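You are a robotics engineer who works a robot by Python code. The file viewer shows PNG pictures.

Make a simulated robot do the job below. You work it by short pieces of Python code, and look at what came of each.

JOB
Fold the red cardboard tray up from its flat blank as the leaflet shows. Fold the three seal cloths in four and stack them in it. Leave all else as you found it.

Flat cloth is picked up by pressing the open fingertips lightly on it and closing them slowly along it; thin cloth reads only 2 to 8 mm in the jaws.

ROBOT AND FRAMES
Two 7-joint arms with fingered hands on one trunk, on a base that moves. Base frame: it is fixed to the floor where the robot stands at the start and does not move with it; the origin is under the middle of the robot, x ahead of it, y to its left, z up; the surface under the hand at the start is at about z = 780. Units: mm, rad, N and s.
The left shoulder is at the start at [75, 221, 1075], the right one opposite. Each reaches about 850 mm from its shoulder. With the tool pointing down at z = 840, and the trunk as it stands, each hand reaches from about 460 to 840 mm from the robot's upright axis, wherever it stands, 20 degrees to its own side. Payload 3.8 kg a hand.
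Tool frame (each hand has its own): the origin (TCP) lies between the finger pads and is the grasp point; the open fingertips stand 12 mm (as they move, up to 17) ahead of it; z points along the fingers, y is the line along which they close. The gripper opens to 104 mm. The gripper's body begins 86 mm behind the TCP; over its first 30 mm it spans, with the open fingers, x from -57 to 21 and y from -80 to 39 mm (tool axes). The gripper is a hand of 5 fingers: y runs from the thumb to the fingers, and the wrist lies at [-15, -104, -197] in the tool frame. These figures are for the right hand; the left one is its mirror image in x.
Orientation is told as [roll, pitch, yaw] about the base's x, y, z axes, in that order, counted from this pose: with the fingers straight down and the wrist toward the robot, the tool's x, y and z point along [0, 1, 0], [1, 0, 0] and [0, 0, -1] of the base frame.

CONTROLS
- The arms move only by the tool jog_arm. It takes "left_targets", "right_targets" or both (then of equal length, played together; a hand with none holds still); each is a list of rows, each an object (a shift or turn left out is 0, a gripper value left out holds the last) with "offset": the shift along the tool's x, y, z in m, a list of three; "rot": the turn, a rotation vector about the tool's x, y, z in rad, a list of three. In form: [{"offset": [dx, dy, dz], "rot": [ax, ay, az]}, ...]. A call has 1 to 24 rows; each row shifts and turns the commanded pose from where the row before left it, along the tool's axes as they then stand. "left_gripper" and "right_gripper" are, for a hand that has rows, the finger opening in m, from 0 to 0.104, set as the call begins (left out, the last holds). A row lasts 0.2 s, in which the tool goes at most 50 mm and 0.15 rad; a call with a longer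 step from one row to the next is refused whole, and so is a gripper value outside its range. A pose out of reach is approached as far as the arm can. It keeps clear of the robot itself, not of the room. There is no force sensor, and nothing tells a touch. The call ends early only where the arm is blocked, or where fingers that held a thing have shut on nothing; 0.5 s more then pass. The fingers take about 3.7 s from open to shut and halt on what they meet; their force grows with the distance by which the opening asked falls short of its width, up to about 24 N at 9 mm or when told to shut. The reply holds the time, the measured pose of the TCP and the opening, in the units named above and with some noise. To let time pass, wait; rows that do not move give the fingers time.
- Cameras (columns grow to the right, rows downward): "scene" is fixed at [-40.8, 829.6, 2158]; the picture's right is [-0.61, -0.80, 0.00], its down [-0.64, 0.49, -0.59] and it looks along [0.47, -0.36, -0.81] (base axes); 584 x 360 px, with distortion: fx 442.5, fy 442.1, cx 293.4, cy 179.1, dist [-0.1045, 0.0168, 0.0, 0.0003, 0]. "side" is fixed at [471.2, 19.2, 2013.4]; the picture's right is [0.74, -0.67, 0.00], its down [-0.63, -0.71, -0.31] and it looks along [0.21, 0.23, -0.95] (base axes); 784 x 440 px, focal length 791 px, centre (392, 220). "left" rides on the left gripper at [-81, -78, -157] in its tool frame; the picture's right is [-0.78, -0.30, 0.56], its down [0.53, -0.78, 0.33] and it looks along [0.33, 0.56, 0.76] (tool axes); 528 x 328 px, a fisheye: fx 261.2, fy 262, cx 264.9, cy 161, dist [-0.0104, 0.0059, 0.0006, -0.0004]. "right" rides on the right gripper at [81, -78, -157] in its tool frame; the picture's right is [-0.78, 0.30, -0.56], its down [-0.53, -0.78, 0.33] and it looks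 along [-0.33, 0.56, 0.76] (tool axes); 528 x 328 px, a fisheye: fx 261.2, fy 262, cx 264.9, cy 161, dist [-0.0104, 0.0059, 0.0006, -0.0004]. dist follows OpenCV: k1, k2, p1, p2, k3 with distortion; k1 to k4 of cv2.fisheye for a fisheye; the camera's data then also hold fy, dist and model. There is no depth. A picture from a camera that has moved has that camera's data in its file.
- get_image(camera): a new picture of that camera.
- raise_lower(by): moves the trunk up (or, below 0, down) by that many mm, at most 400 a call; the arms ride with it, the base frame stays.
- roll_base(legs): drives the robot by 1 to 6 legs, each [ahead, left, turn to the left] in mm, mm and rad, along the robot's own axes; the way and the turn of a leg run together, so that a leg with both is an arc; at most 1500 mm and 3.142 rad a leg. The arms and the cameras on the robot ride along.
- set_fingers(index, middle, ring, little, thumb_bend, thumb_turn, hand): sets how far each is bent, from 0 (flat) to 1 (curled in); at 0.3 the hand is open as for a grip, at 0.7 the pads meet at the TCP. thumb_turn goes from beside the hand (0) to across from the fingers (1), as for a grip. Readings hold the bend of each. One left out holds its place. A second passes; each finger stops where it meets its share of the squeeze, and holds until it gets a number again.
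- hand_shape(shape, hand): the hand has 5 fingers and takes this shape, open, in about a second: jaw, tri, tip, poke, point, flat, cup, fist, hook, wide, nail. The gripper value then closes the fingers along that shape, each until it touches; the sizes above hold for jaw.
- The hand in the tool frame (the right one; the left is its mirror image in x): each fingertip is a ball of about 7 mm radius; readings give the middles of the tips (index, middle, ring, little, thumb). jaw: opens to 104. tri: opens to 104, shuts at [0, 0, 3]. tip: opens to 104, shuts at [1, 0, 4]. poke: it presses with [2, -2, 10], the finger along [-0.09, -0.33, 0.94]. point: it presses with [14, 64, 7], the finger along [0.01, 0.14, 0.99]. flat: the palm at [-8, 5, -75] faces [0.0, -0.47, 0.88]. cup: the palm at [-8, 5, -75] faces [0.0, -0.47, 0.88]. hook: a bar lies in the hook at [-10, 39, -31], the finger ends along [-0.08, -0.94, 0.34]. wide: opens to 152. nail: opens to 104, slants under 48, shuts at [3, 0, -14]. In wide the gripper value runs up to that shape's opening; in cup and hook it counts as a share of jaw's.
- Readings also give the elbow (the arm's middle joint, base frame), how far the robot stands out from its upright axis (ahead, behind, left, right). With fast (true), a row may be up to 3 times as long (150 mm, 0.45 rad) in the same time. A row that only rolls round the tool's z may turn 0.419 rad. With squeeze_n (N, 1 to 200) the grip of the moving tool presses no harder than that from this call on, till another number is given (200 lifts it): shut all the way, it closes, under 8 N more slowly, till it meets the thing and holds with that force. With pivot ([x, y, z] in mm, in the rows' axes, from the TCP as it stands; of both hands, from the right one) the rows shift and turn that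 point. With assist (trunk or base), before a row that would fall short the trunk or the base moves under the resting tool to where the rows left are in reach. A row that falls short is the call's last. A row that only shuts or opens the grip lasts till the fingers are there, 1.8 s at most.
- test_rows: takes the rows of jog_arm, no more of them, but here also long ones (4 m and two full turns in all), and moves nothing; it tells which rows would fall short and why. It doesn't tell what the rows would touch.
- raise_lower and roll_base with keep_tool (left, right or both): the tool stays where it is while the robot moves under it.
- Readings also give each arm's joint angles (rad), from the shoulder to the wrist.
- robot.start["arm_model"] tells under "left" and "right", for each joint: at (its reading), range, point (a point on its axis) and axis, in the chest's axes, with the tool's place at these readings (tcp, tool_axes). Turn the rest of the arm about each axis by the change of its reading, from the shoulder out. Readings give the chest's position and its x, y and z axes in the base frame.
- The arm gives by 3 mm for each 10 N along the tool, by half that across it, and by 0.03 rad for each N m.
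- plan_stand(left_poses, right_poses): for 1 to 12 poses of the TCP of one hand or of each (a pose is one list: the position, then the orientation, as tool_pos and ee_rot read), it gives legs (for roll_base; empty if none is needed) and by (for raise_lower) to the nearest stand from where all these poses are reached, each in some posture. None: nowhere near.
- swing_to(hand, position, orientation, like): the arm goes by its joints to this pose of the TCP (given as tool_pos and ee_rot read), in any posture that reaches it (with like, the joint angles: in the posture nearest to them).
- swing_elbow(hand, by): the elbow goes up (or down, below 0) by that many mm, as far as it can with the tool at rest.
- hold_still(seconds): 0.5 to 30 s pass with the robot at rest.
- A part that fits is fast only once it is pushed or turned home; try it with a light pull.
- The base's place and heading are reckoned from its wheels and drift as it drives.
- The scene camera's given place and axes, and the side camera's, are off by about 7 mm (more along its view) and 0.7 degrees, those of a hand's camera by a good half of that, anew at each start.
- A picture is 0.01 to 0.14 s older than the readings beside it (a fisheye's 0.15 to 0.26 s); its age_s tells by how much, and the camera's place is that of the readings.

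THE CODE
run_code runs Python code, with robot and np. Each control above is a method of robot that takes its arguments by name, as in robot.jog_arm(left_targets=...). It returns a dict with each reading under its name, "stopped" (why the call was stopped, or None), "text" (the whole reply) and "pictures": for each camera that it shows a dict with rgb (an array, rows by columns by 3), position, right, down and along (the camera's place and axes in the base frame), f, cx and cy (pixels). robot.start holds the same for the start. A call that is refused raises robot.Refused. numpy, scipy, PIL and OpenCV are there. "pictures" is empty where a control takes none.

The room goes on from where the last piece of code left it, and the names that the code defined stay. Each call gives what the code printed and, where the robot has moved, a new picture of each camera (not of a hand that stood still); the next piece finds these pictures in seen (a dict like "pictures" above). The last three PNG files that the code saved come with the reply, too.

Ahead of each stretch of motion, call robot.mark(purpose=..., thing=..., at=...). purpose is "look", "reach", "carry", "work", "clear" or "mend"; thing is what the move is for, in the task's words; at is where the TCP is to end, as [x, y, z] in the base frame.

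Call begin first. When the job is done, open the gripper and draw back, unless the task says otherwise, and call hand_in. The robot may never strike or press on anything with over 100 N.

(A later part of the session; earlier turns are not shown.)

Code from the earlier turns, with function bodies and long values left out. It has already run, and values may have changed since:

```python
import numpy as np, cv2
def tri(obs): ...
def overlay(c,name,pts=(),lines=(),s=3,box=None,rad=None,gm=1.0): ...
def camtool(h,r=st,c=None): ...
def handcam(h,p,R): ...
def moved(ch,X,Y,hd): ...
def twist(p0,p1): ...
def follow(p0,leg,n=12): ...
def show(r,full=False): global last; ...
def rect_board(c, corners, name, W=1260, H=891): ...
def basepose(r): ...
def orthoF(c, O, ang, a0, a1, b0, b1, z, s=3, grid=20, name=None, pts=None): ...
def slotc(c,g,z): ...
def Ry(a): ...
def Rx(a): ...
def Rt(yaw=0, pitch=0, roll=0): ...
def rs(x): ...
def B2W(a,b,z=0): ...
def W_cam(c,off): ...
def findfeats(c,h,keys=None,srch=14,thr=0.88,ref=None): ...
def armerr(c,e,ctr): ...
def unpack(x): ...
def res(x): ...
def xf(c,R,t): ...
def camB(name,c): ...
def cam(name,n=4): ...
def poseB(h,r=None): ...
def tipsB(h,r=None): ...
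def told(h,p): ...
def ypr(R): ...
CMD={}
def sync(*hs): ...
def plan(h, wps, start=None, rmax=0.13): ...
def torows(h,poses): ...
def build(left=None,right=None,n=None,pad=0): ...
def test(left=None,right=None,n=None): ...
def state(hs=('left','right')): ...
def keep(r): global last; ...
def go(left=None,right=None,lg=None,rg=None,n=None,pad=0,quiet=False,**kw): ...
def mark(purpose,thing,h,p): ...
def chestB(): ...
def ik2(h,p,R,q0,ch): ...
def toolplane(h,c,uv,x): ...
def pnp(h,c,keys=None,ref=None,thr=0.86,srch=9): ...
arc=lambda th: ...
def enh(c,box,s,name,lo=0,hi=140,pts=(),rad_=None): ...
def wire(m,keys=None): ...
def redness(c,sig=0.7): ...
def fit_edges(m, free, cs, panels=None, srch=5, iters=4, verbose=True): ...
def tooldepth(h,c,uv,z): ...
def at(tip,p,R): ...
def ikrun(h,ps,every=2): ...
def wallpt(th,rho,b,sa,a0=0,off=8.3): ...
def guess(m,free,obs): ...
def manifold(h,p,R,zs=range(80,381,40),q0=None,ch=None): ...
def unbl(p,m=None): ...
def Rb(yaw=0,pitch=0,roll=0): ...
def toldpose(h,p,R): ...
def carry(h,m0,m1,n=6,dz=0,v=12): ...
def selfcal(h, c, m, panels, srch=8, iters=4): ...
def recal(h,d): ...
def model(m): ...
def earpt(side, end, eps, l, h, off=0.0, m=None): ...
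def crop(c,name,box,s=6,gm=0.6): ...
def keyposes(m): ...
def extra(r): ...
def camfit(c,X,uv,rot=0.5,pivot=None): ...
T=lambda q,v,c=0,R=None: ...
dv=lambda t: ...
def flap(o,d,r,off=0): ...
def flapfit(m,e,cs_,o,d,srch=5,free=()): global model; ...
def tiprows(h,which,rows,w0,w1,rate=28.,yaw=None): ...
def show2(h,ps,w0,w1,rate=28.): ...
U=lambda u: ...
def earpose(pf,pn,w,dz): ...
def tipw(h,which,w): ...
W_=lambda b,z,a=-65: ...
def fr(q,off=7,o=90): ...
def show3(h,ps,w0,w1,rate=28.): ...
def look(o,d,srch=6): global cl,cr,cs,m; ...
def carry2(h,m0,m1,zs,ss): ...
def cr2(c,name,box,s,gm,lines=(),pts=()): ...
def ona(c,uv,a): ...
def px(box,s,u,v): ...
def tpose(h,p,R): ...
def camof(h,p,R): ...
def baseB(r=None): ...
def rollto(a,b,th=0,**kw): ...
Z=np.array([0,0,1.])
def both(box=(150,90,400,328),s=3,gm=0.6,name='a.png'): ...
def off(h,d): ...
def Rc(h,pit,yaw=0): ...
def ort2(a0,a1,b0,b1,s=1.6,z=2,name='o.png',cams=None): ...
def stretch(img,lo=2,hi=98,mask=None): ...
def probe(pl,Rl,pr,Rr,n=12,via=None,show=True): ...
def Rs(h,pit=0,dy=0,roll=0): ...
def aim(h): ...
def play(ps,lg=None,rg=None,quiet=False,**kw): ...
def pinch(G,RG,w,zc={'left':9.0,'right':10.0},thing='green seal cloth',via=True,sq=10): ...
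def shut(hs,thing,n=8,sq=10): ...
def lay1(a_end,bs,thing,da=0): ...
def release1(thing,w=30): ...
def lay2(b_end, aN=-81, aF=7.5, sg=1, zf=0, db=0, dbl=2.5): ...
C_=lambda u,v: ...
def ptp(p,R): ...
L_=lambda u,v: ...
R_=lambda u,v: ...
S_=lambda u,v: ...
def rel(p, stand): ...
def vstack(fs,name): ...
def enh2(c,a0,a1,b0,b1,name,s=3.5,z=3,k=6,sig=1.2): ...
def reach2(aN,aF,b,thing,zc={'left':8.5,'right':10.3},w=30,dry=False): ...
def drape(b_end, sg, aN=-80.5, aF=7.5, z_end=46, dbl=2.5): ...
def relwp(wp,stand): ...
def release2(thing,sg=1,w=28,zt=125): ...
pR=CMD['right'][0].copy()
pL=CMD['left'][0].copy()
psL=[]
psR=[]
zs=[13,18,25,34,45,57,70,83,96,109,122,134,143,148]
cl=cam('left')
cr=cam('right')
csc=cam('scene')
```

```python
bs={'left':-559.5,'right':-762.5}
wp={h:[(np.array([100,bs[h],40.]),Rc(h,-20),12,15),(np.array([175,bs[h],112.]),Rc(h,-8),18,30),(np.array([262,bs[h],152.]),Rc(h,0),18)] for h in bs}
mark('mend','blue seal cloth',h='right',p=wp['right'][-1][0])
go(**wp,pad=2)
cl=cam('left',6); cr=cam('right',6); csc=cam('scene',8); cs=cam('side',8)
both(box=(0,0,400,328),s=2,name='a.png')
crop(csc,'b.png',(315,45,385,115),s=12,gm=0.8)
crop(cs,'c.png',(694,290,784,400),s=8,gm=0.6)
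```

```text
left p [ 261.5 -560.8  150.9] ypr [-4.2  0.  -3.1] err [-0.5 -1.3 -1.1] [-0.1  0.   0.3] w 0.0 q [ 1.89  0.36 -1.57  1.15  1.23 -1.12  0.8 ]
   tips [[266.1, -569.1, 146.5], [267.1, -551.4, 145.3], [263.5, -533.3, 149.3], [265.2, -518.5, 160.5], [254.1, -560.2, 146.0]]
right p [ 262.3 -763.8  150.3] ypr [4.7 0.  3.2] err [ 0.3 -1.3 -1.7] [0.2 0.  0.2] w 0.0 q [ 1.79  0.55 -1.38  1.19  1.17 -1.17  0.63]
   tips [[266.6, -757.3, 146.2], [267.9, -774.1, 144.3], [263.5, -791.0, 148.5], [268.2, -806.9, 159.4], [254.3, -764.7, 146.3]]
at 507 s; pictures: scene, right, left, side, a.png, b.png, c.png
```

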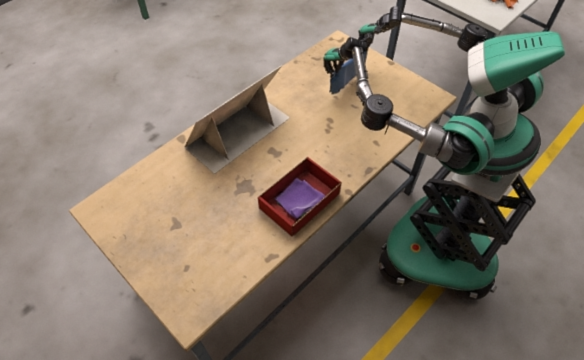

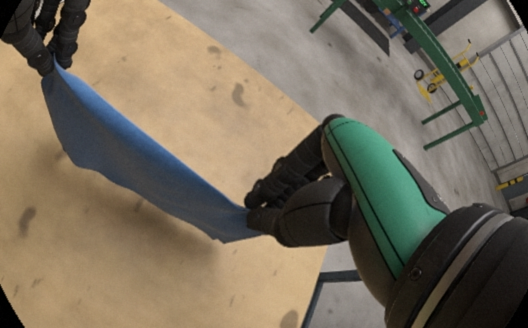

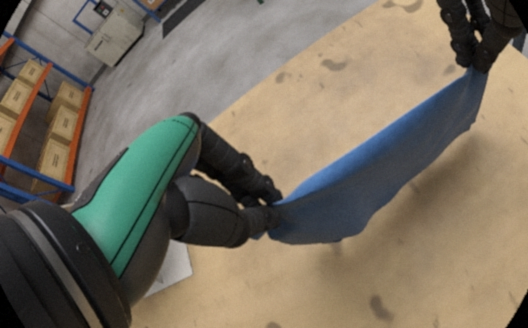

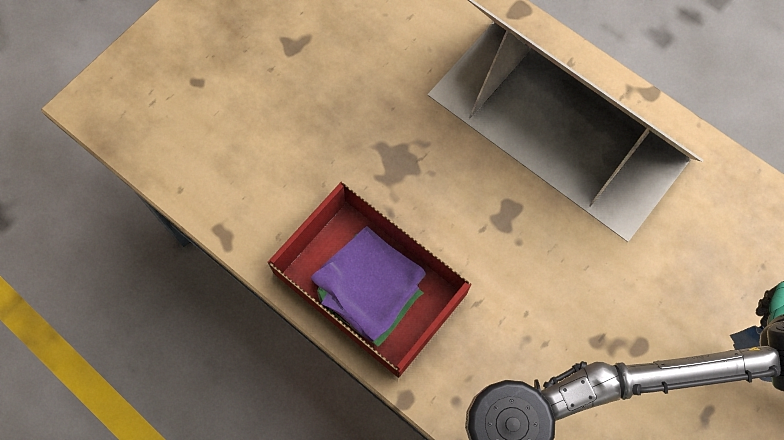

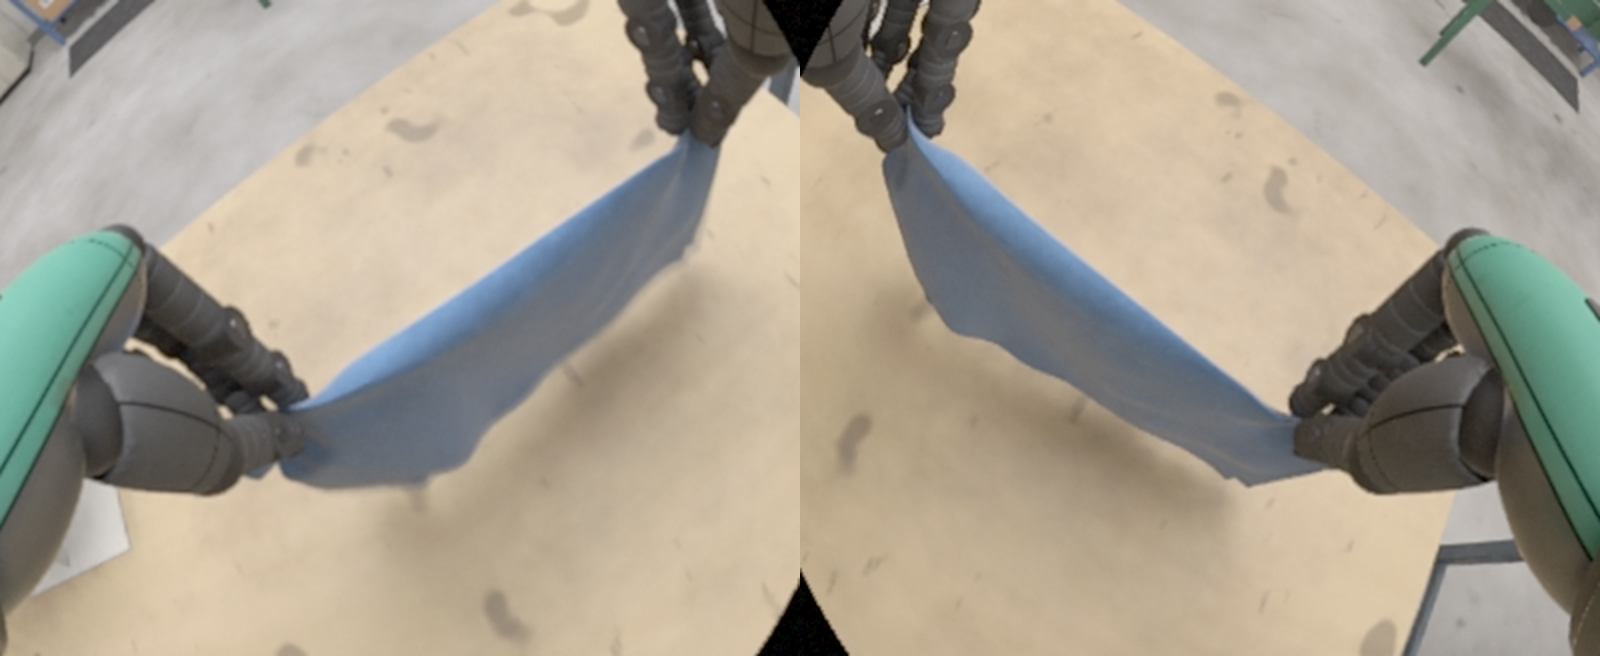

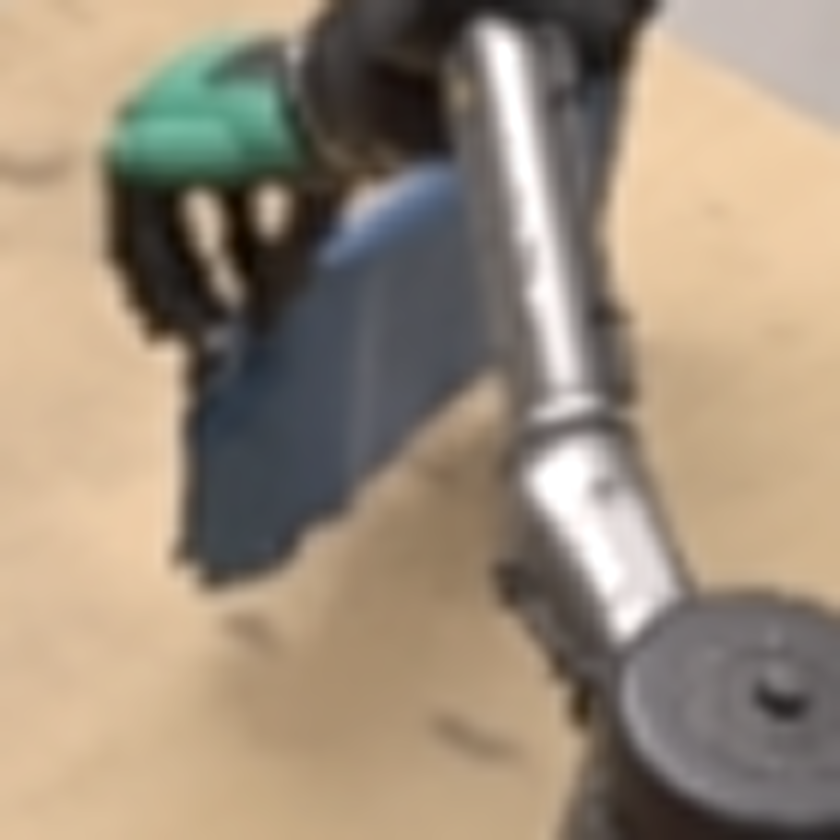

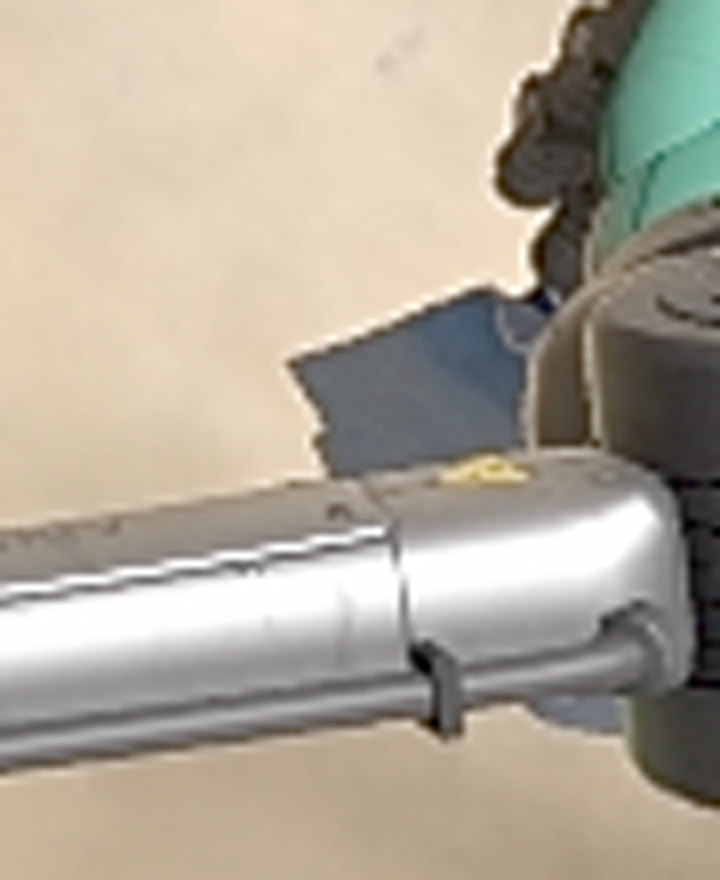

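```python
C_=lambda u,v:(csc,px((315,45,385,115),12,u,v)); S_=lambda u,v:(cs,px((694,290,784,400),8,u,v))
L_=lambda u,v:(cl,px((128,0,528,328),2,u,v)); R_=lambda u,v:(cr,px((0,0,400,328),2,u-800,v))
for n,o in dict(c1=[C_(178,565),S_(290,362)],c2=[C_(207,588),S_(315,440)],flute=[L_(468,465),R_(953,332),C_(345,515)],r1=[L_(686,256),R_(1226,478)],r2=[L_(693,245),R_(1248,487)],mid=[L_(556,365),R_(1070,382)]).items():
    p,e=tri(o); print(n,np.round(p,1),np.round(e,1))
overlay(cl,'a.png',pts=[tri([C_(178,565),S_(290,362)])[0],tri([C_(207,588),S_(315,440)])[0]],s=6,gm=0.7,box=(230,180,400,280))
```

```text
c1 [ 255.1 -529.5   47.4] [0.2 0.8]
c2 [ 253.8 -546.2   26. ] [0.3 1. ]
flute [ 232.7 -602.3   37.7] [0.4 1.1 0.2]
r1 [ 255.9 -774.2   28.5] [1. 1.]
r2 [ 264.6 -795.5    5.6] [1. 1.]
mid [ 252.8 -670.7   28.4] [0.1 0.1]
at 507 s; pictures: a.png
```

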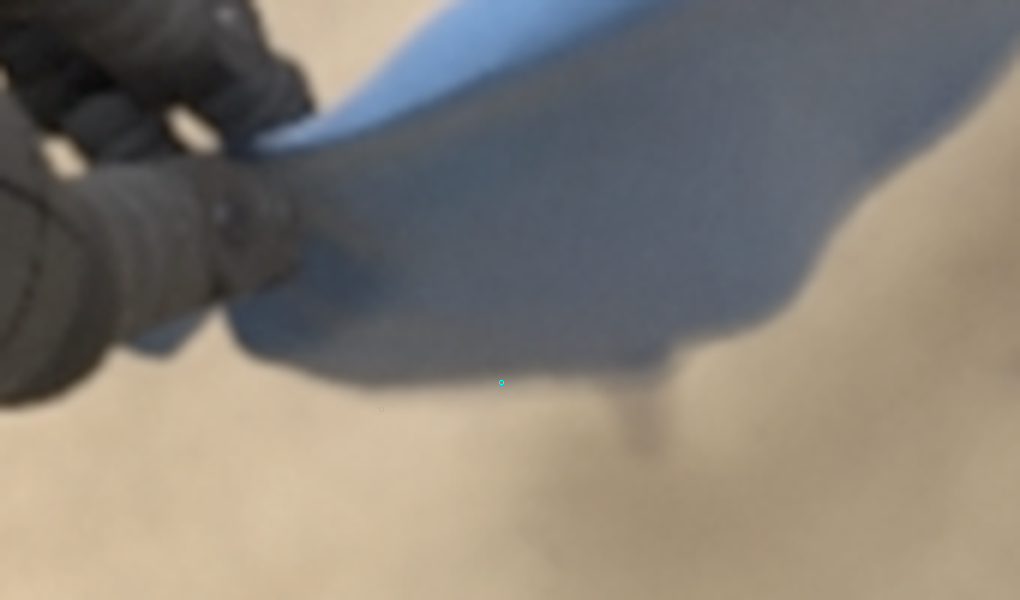

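```python
def layF(a,bs):
    return {h:[(np.array([a-150,bs[h],154.]),Rc(h,0),22,12),(np.array([a-172,bs[h],143.]),Rc(h,0),12,8),(np.array([a-158,bs[h],127.]),Rc(h,1),10,10),(np.array([a-85,bs[h],115.]),Rc(h,5),14,25),(np.array([a-44,bs[h],86.]),Rc(h,11),13,20),(np.array([a-16,bs[h],50.]),Rc(h,17),12,15),(np.array([a,bs[h],20.]),Rc(h,20),9)] for h in bs}
wp=layF(215,bs)
ps=build(**wp); print(len(ps['left']))
test(**wp,n=24)
```

```text
30
24 rows: every row is in reach
left fingertips at the last pose, as now bent (base frame): [[999.0, -226.0, 788.0], [997.0, -208.0, 788.0], [992.0, -190.0, 793.0], [995.0, -175.0, 803.0], [987.0, -219.0, 793.0]]
right fingertips at the last pose, as now bent (base frame): [[1043.0, -403.0, 796.0], [1047.0, -419.0, 795.0], [1048.0, -436.0, 800.0], [1059.0, -450.0, 810.0], [1034.0, -413.0, 800.0]]
at 507 s; pictures: scene, side
```

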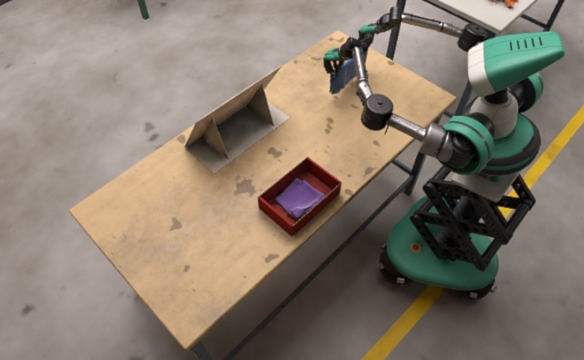

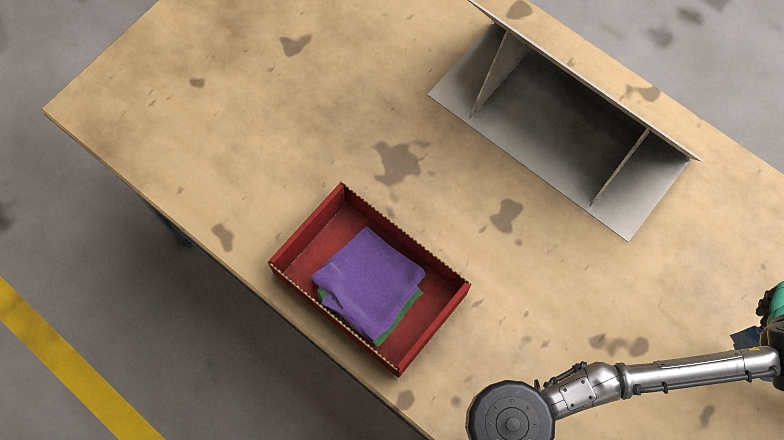

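```python
mark('work','blue seal cloth',h='right',p=wp['right'][-1][0])
go(**wp,pad=1)
cl=cam('left'); cr=cam('right'); csc=cam('scene'); cs=cam('side')
both(box=(0,0,400,328),s=2,name='a.png')
ort2(30,270,-830,-490,s=2.2,z=3,name='b.png',cams=(cl,cr))
```

```text
left p [ 214.  -560.7   19.3] ypr [-4.7 19.9 -3.1] err [-1.  -1.2 -0.7] [-0.1 -0.1 -0.1] w 0.0 q [ 1.72  0.25 -1.62  0.93  1.41 -1.19  0.65]
   tips [[216.7, -568.9, 13.4], [217.4, -551.1, 12.3], [215.7, -533.1, 17.8], [221.2, -518.7, 28.1], [205.4, -559.9, 17.2]]
right p [ 215.1 -764.7   18.7] ypr [ 4.8 20.   3.2] err [ 0.1 -2.2 -1.3] [0.2 0.  0.2] w 0.0 q [ 1.63  0.44 -1.43  0.99  1.31 -1.26  0.52]
   tips [[217.7, -758.3, 13.2], [218.4, -775.2, 11.5], [215.8, -792.0, 17.4], [224.0, -807.6, 26.5], [206.3, -765.6, 17.3]]
at 515 s; pictures: scene, right, left, side, a.png, _o.png, b.png
```

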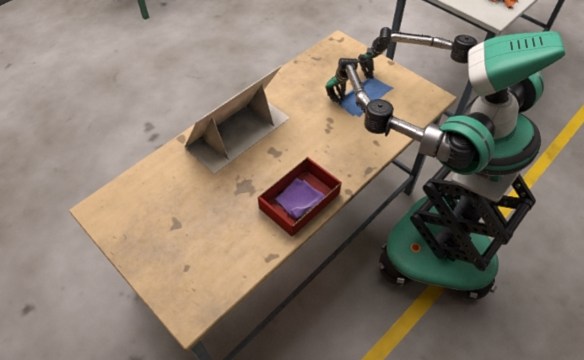

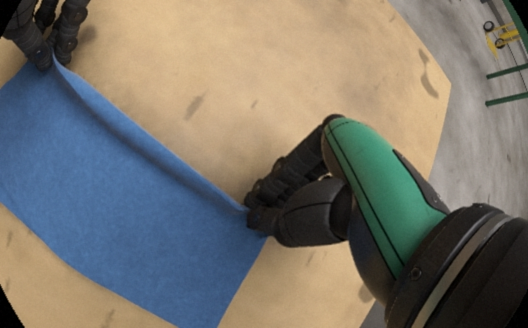

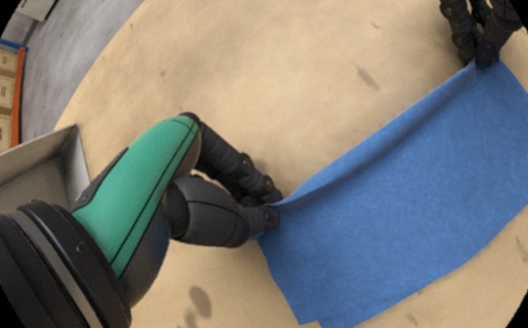

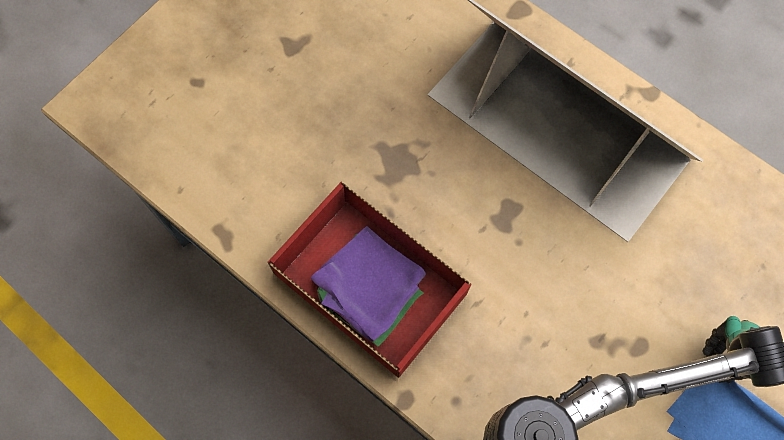

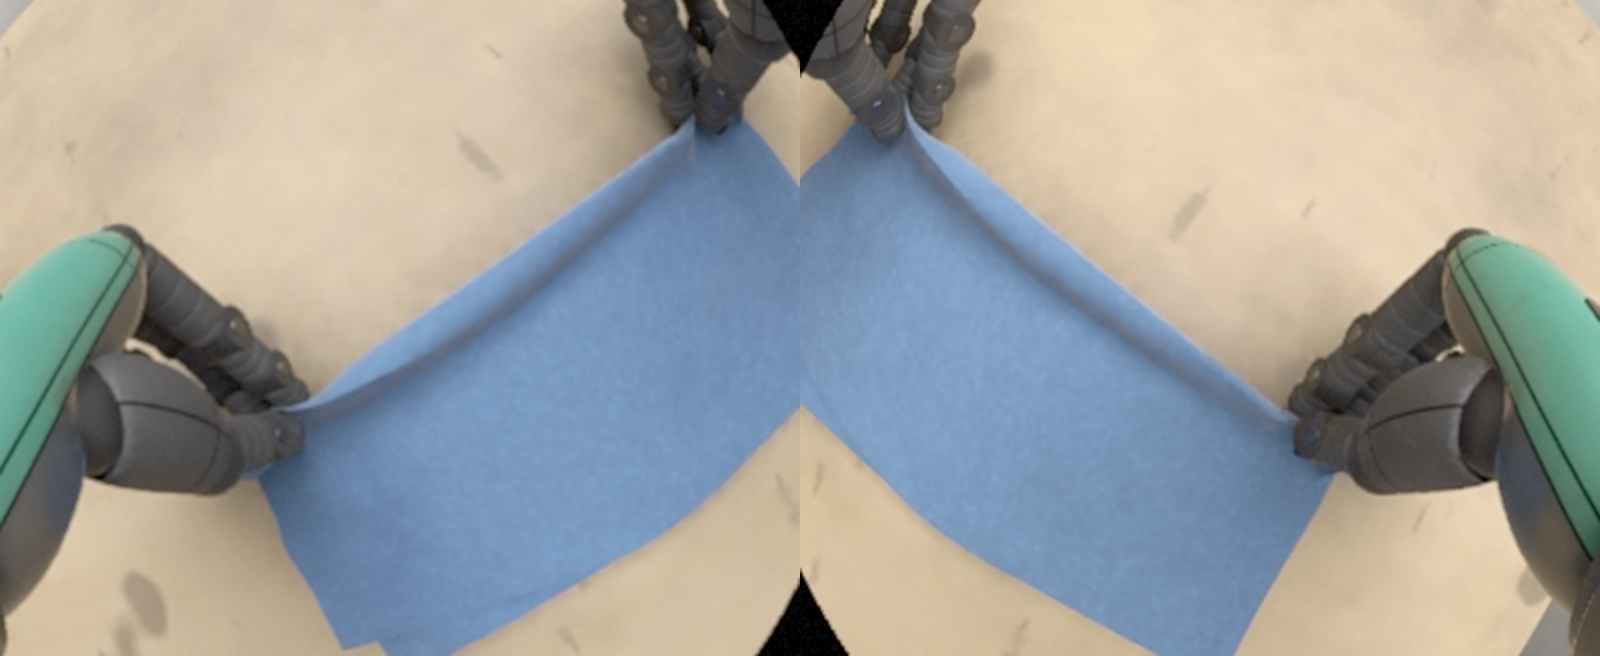

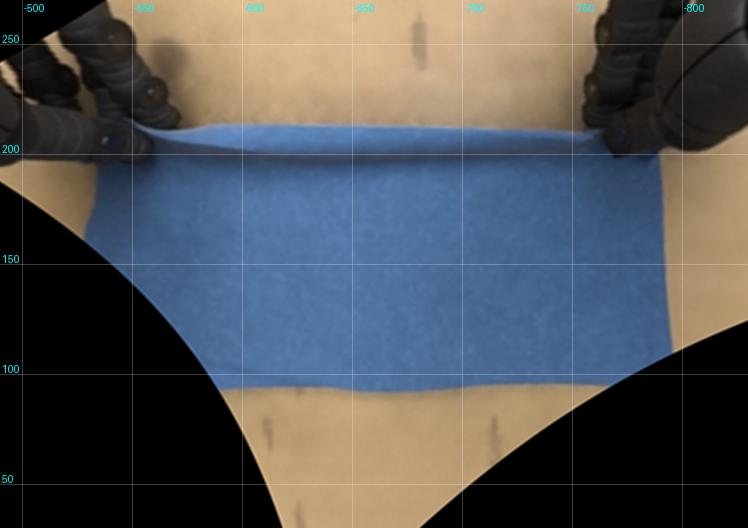

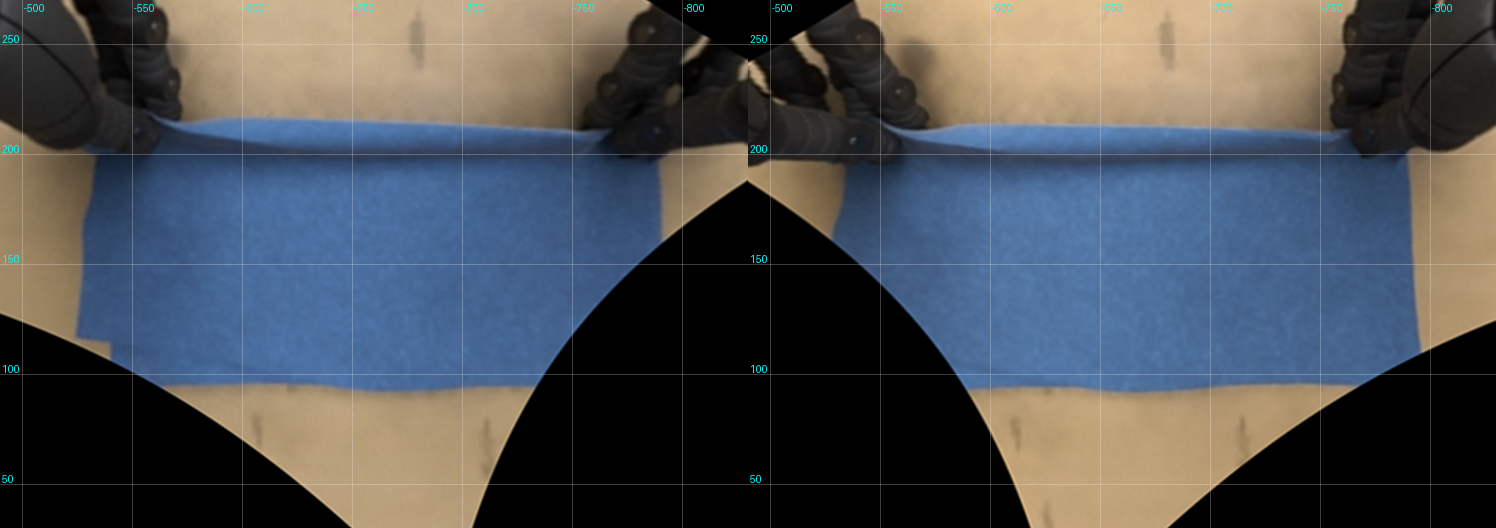

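```python
wp={}
for h,sg,da in(('left',1,-12),('right',-1,-50)):
    wp[h]=[(off(h,[3,0,4]),None,1.7),(off(h,[10,0,11]),Rc(h,19),4),(off(h,[8,2*sg,40]),Rc(h,12,-8*sg),10,10),(off(h,[da,2*sg,78]),Rc(h,0,-35*sg),16)]
mark('clear','blue seal cloth',h='right',p=wp['right'][-1][0])
go(**wp,lg=30,rg=30,pad=1)
cl=cam('left',8); cr=cam('right',8); csc=cam('scene'); cs=cam('side')
ort2(50,270,-830,-490,s=2.4,z=3,name='b.png',cams=(cl,cr))
both(box=(0,0,400,328),s=2,name='a.png')
```

```text
left p [ 202.8 -558.2   96.6] ypr [-39.6   0.1  -3. ] err [-0.2 -0.7 -1.4] [ 0.   0.1 -0.1] w 29.2 q [ 1.74  0.56 -1.49  1.35  1.5  -0.96  0.1 ]
   tips [[216.0, -577.4, 92.5], [227.0, -564.1, 91.5], [238.3, -551.6, 95.0], [249.0, -541.8, 106.1], [184.6, -544.4, 93.5]]
right p [ 165.9 -766.8   96.2] ypr [39.5  0.   3.1] err [ 0.9 -2.3 -1.8] [0.1 0.1 0. ] w 29.9 q [ 1.6   0.84 -1.3   1.56  1.47 -1.04  0.04]
   tips [[178.3, -748.4, 92.9], [189.7, -761.1, 91.7], [199.4, -773.5, 94.0], [211.7, -784.4, 106.2], [148.9, -781.1, 92.4]]
at 518 s; pictures: scene, right, left, side, _o.png, b.png, a.png
```

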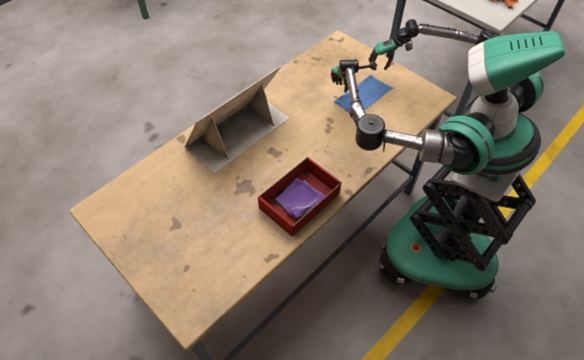

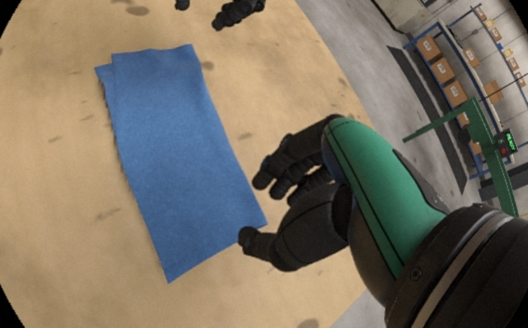

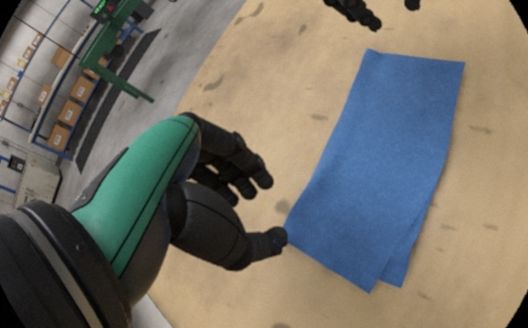

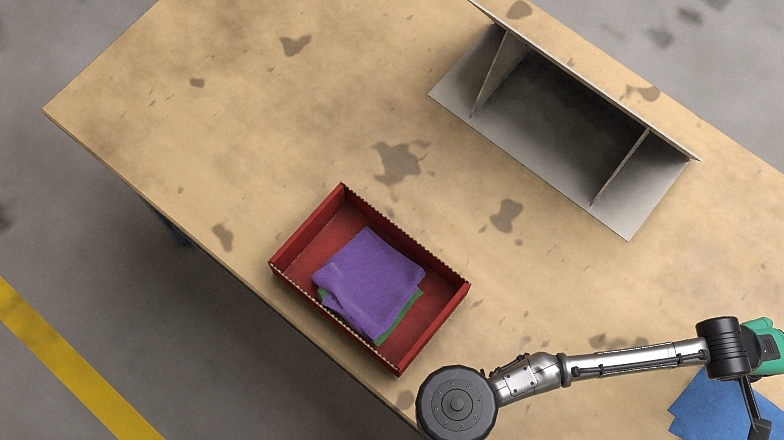

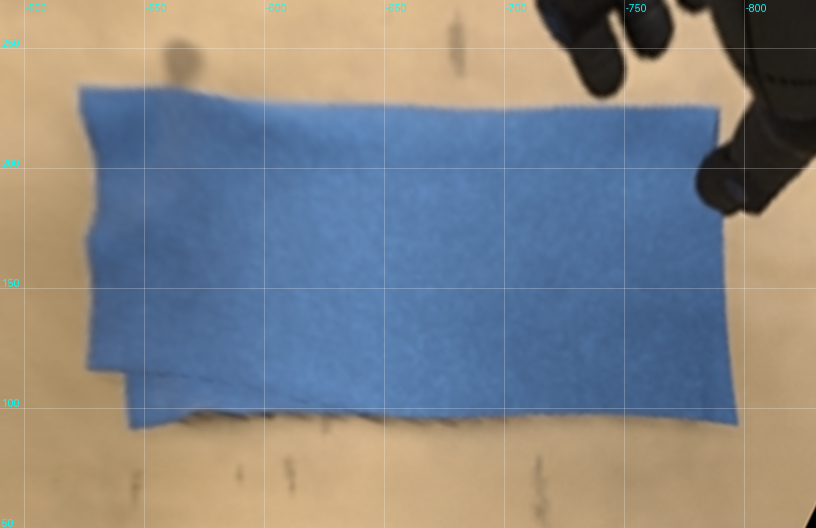

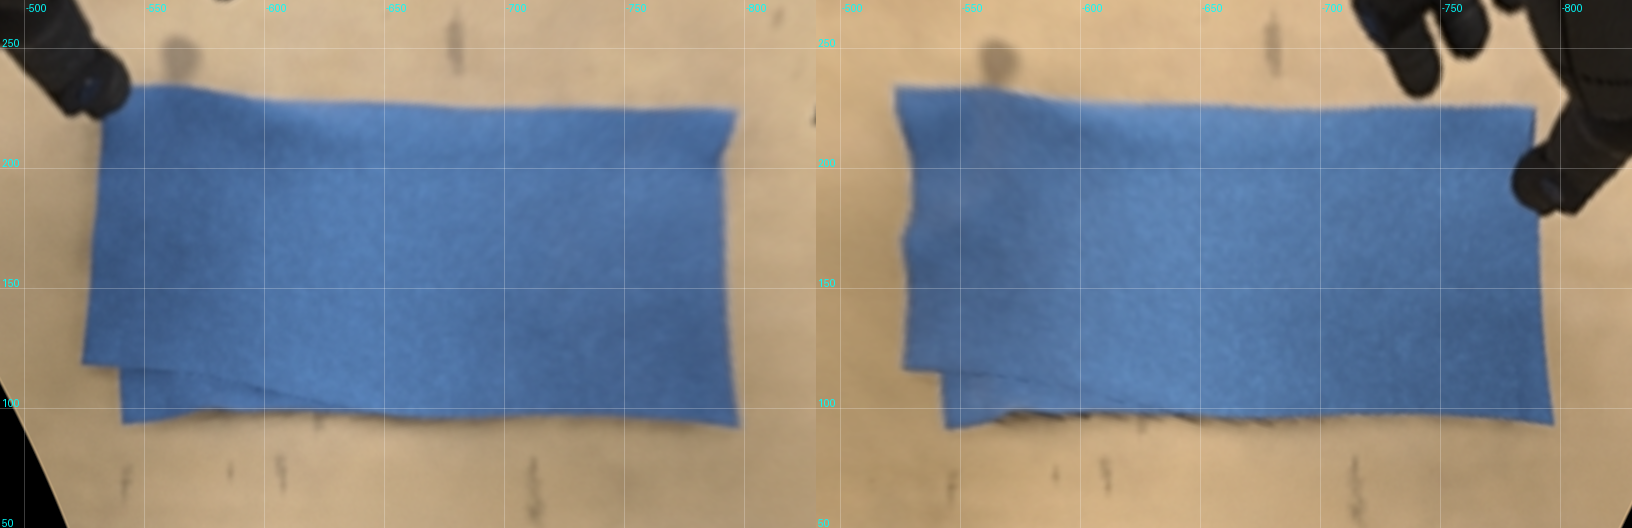

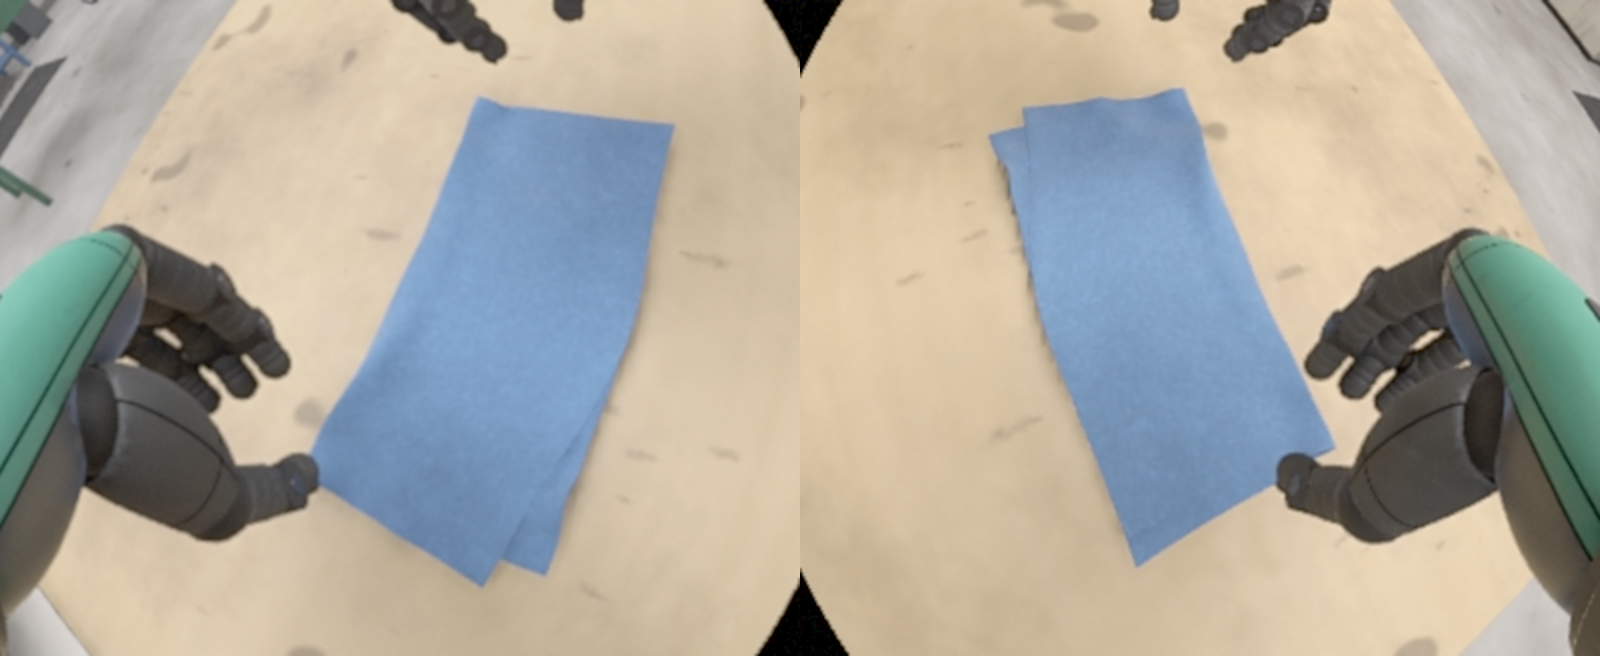

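```python
def reach2(aN,aF,bN,bF,thing,zc={'left':8.5,'right':10.3},w=30,dry=False):
    RL_,RR_=Rt(-89,0,0),Rt(91,0,0)
    GL=np.array([aF,bF,0.]); GR=np.array([aN,bN,0.])
    wl=[(GL+[4,72,78],RL_,18,20),(GL+[0.5,6,42],RL_,16,10),(GL+21*Z,RL_,9),(GL+zc['left']*Z,RL_,4)]
    wr=[(GR+[-5,-72,78],RR_,18,20),(GR+[-0.5,-6,42],RR_,16,10),(GR+22*Z,RR_,9),(GR+zc['right']*Z,RR_,4)]
    if dry:
        ps=build(left=wl,right=wr)
        for l,r_ in zip(ps['left'],ps['right']): print(np.round(l[0]),round(ypr(l[1])[0]),np.round(r_[0]),round(ypr(r_[1])[0]))
        return test(left=wl,right=wr)
    mark('reach',thing,h='right',p=wr[-1][0]); return go(left=wl,right=wr,lg=w,rg=w,pad=1)
reach2(110.5,200.5,-664,-666,'blue seal cloth',zc={'left':10.2,'right':10.5},dry=True)
```

```text
[ 203. -563.   95.] -47 [ 156. -760.   95.] 47
[ 203. -568.   92.] -54 [ 148. -756.   92.] 54
[ 204. -573.   89.] -61 [ 139. -752.   89.] 62
[ 204. -579.   86.] -68 [ 131. -748.   87.] 69
[ 204. -585.   83.] -76 [ 122. -744.   84.] 76
[ 204. -591.   79.] -83 [ 115. -739.   80.] 84
[ 204. -599.   75.] -89 [ 109. -732.   76.] 91
[ 204. -610.   70.] -89 [ 107. -722.   70.] 91
[ 203. -623.   62.] -89 [ 107. -708.   63.] 91
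[ 202. -637.   55.] -89 [ 108. -694.   55.] 91
[ 202. -650.   47.] -89 [ 109. -680.   48.] 91
[ 201. -659.   39.] -89 [ 110. -671.   40.] 91
[ 201. -663.   31.] -89 [ 110. -667.   31.] 91
[ 201. -665.   23.] -89 [ 110. -664.   23.] 91
[ 200. -666.   18.] -89 [ 110. -664.   18.] 91
[ 200. -666.   14.] -89 [ 110. -664.   14.] 91
[ 200. -666.   10.] -89 [ 110. -664.   10.] 91
17 rows: every row is in reach
left fingertips at the last pose, as now bent (base frame): [[999.0, -347.0, 780.0], [1015.0, -344.0, 780.0], [1032.0, -342.0, 784.0], [1046.0, -341.0, 796.0], [996.0, -302.0, 781.0]]
right fingertips at the last pose, as now bent (base frame): [[913.0, -311.0, 787.0], [929.0, -308.0, 787.0], [945.0, -305.0, 790.0], [959.0, -300.0, 803.0], [927.0, -354.0, 788.0]]
at 518 s; pictures: scene, side
```

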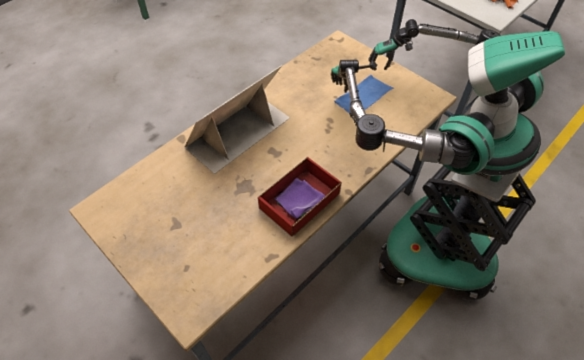

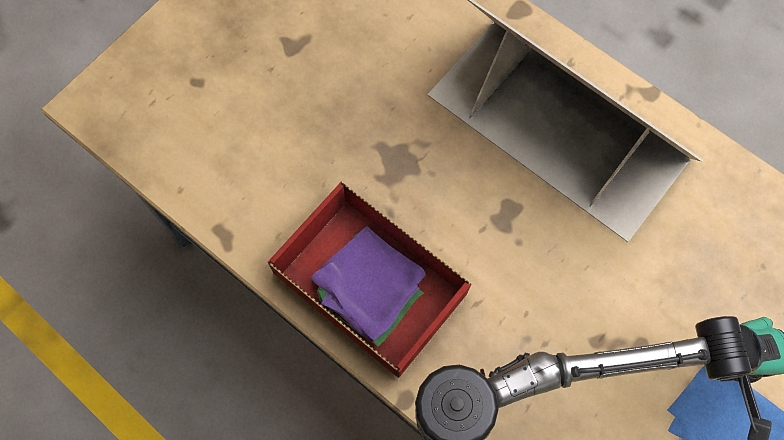

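```python
reach2(110.5,200.5,-664,-666,'blue seal cloth',zc={'left':10.2,'right':10.5})
cl=cam('left',8); cr=cam('right',8); cs=cam('side')
ort2(50,270,-830,-490,s=2.4,z=3,name='b.png',cams=(cl,cr))
both(box=(100,60,528,328),s=2,name='a.png')
```

```text
left p [ 200.4 -667.6   13.2] ypr [-88.9  -0.2   0.1] err [-0.1 -1.6  3. ] [-0.2 -0.1  0.1] w 29.6 q [ 1.59 -0.09 -1.3   0.36  1.84 -1.23 -1.26]
   tips [[194.6, -688.5, 9.3], [211.9, -689.8, 8.8], [228.5, -690.1, 13.2], [242.3, -691.8, 25.2], [199.1, -644.8, 9.9]]
right p [ 111.1 -665.9   13.5] ypr [91.1 -0.  -0.1] err [ 0.6 -1.9  3. ] [ 0.  -0.1  0.1] w 30.9 q [ 1.45  0.55 -1.29  1.34  1.77 -1.17 -0.93]
   tips [[104.6, -644.7, 9.8], [121.7, -643.7, 9.6], [137.3, -643.8, 12.8], [152.8, -640.9, 25.9], [112.3, -690.7, 11.6]]
at 522 s; pictures: scene, right, left, side, _o.png, b.png, a.png
```

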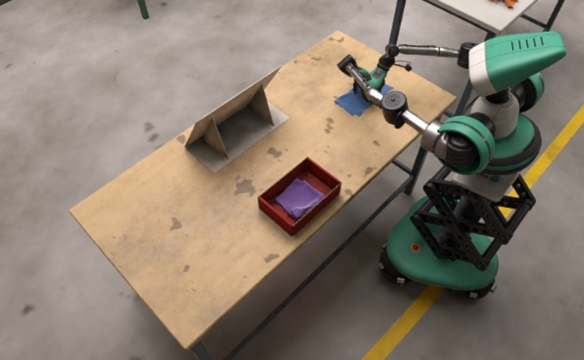

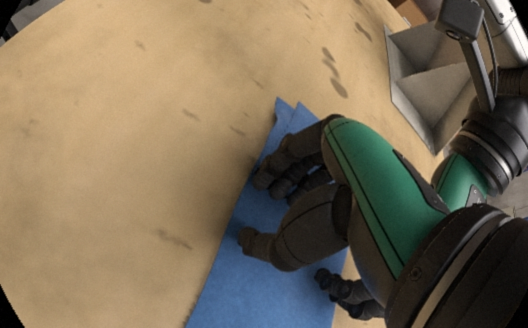

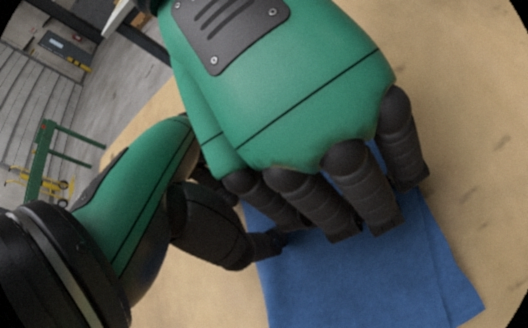

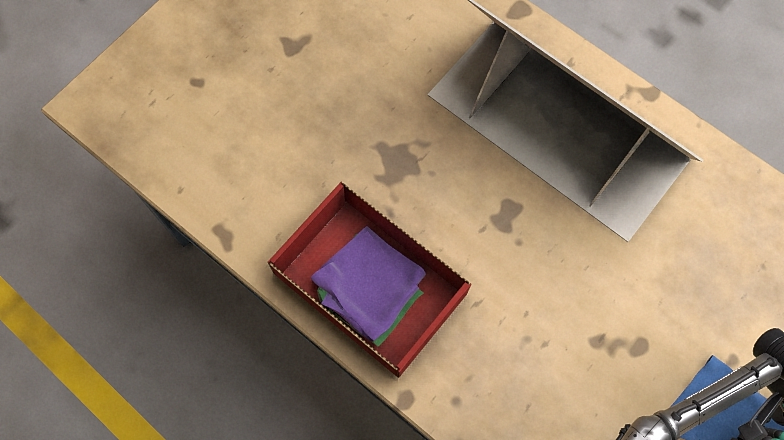

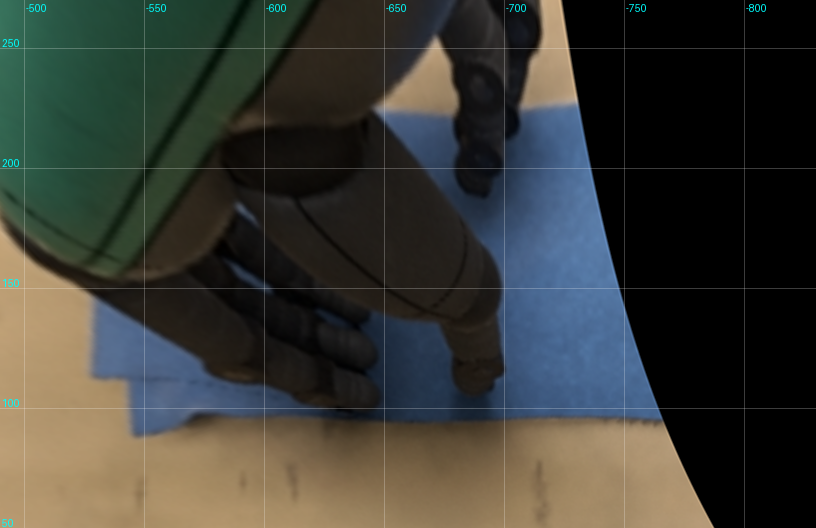

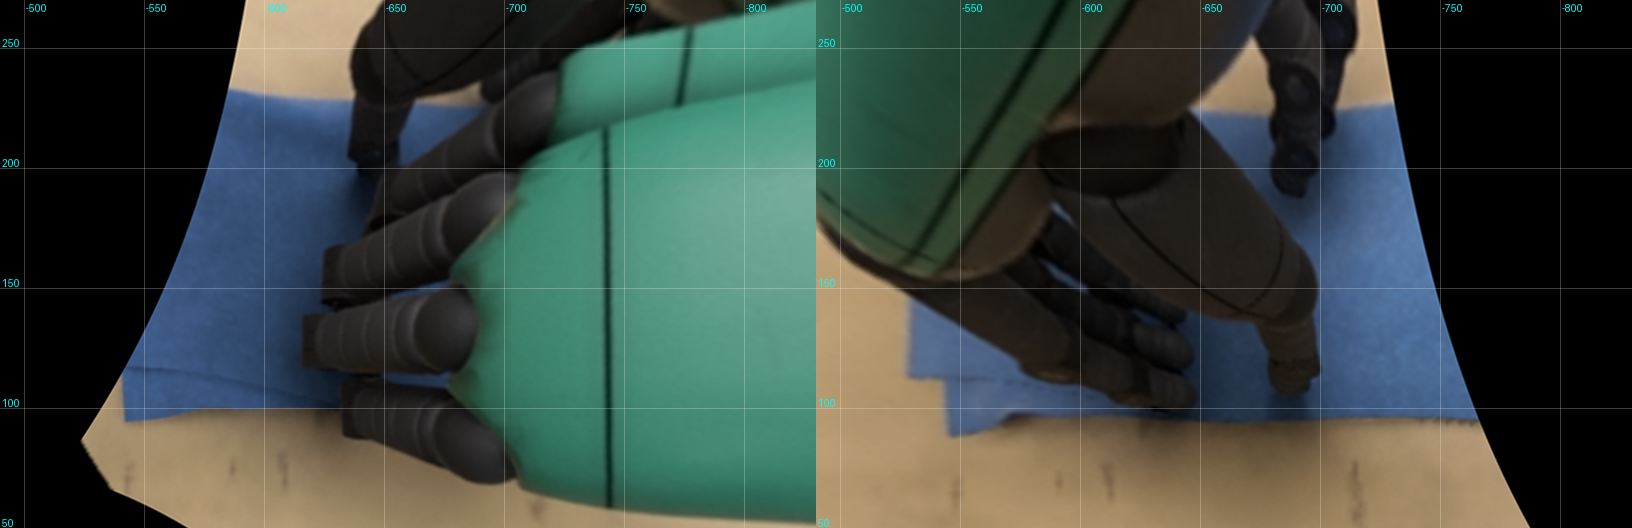

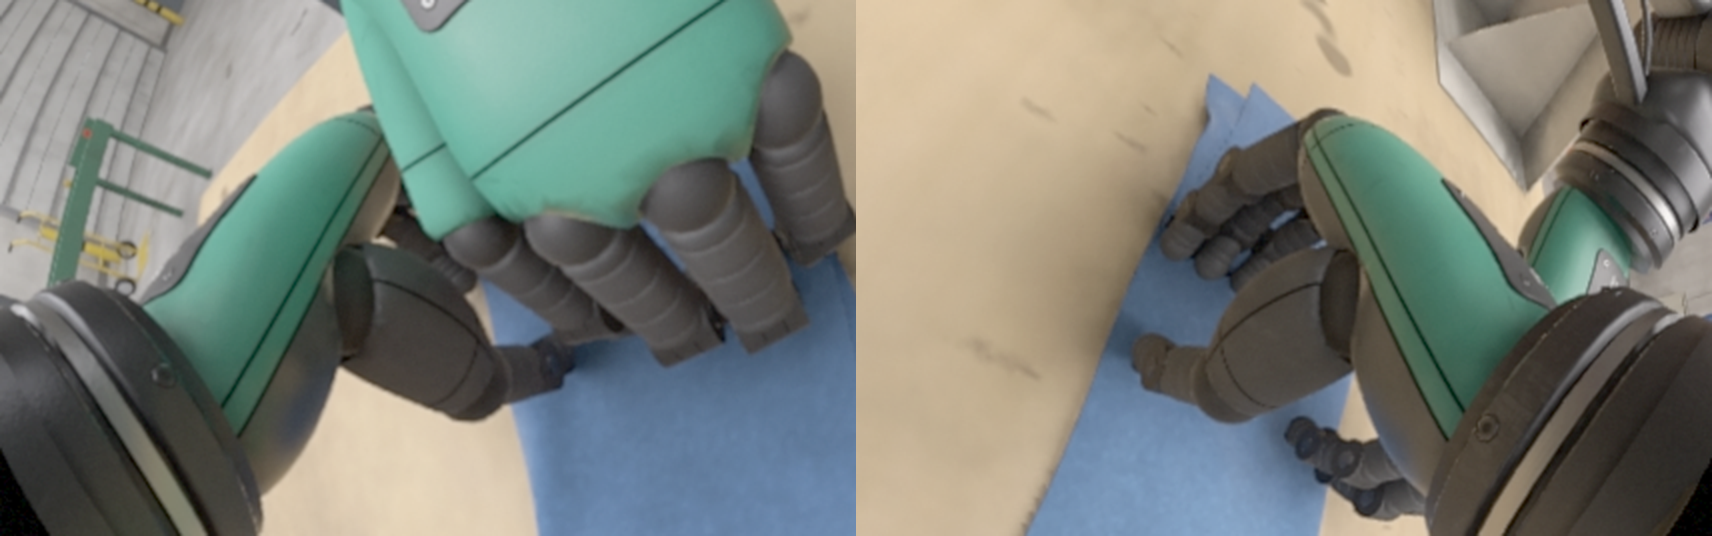

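```python
shut(['left','right'],'blue seal cloth')
def gap(h):
    t=np.array(last[h+'_fingertips']); return round(float((t[0,1]+t[1,1])/2-t[4,1]),1)
print('gaps',gap('left'),gap('right'))
if min(gap('left'),gap('right'))>10.5:
    pL=CMD['left'][0].copy(); pR=CMD['right'][0].copy()
    wl=[(pL*[1,1,0]+[0,0,28],None,6),(pL*[1,1,0]+[-1,0,95],None,12)]
    wr=[(pR*[1,1,0]+[0,0,28.3],None,6),(pR*[1,1,0]+[-1,0,95.3],None,12)]
    mark('carry','blue seal cloth',h='right',p=wr[-1][0])
    go(left=wl,right=wr,pad=1)
    print('gaps',gap('left'),gap('right'))
cl=cam('left'); cr=cam('right'); cs=cam('side'); csc=cam('scene')
both(box=(100,60,528,328),s=2,name='a.png')
crop(csc,'c.png',(315,45,415,135),s=8,gm=0.8)
```

```text
left p [ 199.9 -667.8   14.6] ypr [-89.    0.1   0.1] err [-0.6 -1.8  4.4] [ 0.1 -0.1  0. ] w 0.0 q [ 1.59 -0.09 -1.3   0.37  1.84 -1.23 -1.25]
   tips [[192.9, -672.1, 9.0], [211.2, -672.2, 11.2], [227.5, -667.9, 14.6], [243.9, -669.0, 26.3], [199.4, -658.0, 11.2]]
right p [ 111.1 -666.3   14.1] ypr [91.1  0.  -0.2] err [ 0.6 -2.3  3.6] [ 0.  -0.2  0.1] w 0.0 q [ 1.46  0.55 -1.29  1.34  1.77 -1.17 -0.93]
   tips [[104.8, -661.7, 9.6], [121.0, -663.1, 9.3], [138.7, -665.4, 12.9], [154.2, -664.7, 27.2], [111.3, -676.3, 9.8]]
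gaps 14.2 13.8
left p [ 199.6 -666.8   94.6] ypr [-89.    0.2  -0.1] err [ 0.1 -0.8 -0.4] [ 0.2  0.1 -0. ] w 0.0 q [ 1.72  0.01 -1.34  0.56  1.9  -1.3  -1.09]
   tips [[192.6, -671.1, 89.0], [210.9, -671.2, 91.2], [227.2, -666.9, 94.5], [243.6, -668.1, 106.2], [199.7, -657.6, 90.5]]
right p [ 109.9 -666.2   94.2] ypr [91.1  0.   0. ] err [ 0.4 -2.2 -1.1] [0.  0.  0.1] w 0.0 q [ 1.58  0.57 -1.25  1.39  1.82 -1.29 -0.83]
   tips [[103.1, -662.1, 88.8], [119.8, -663.0, 89.3], [137.4, -665.3, 92.9], [153.0, -664.6, 107.1], [110.0, -676.2, 89.9]]
gaps 13.6 13.6
at 527 s; pictures: scene, right, left, side, a.png, c.png
```

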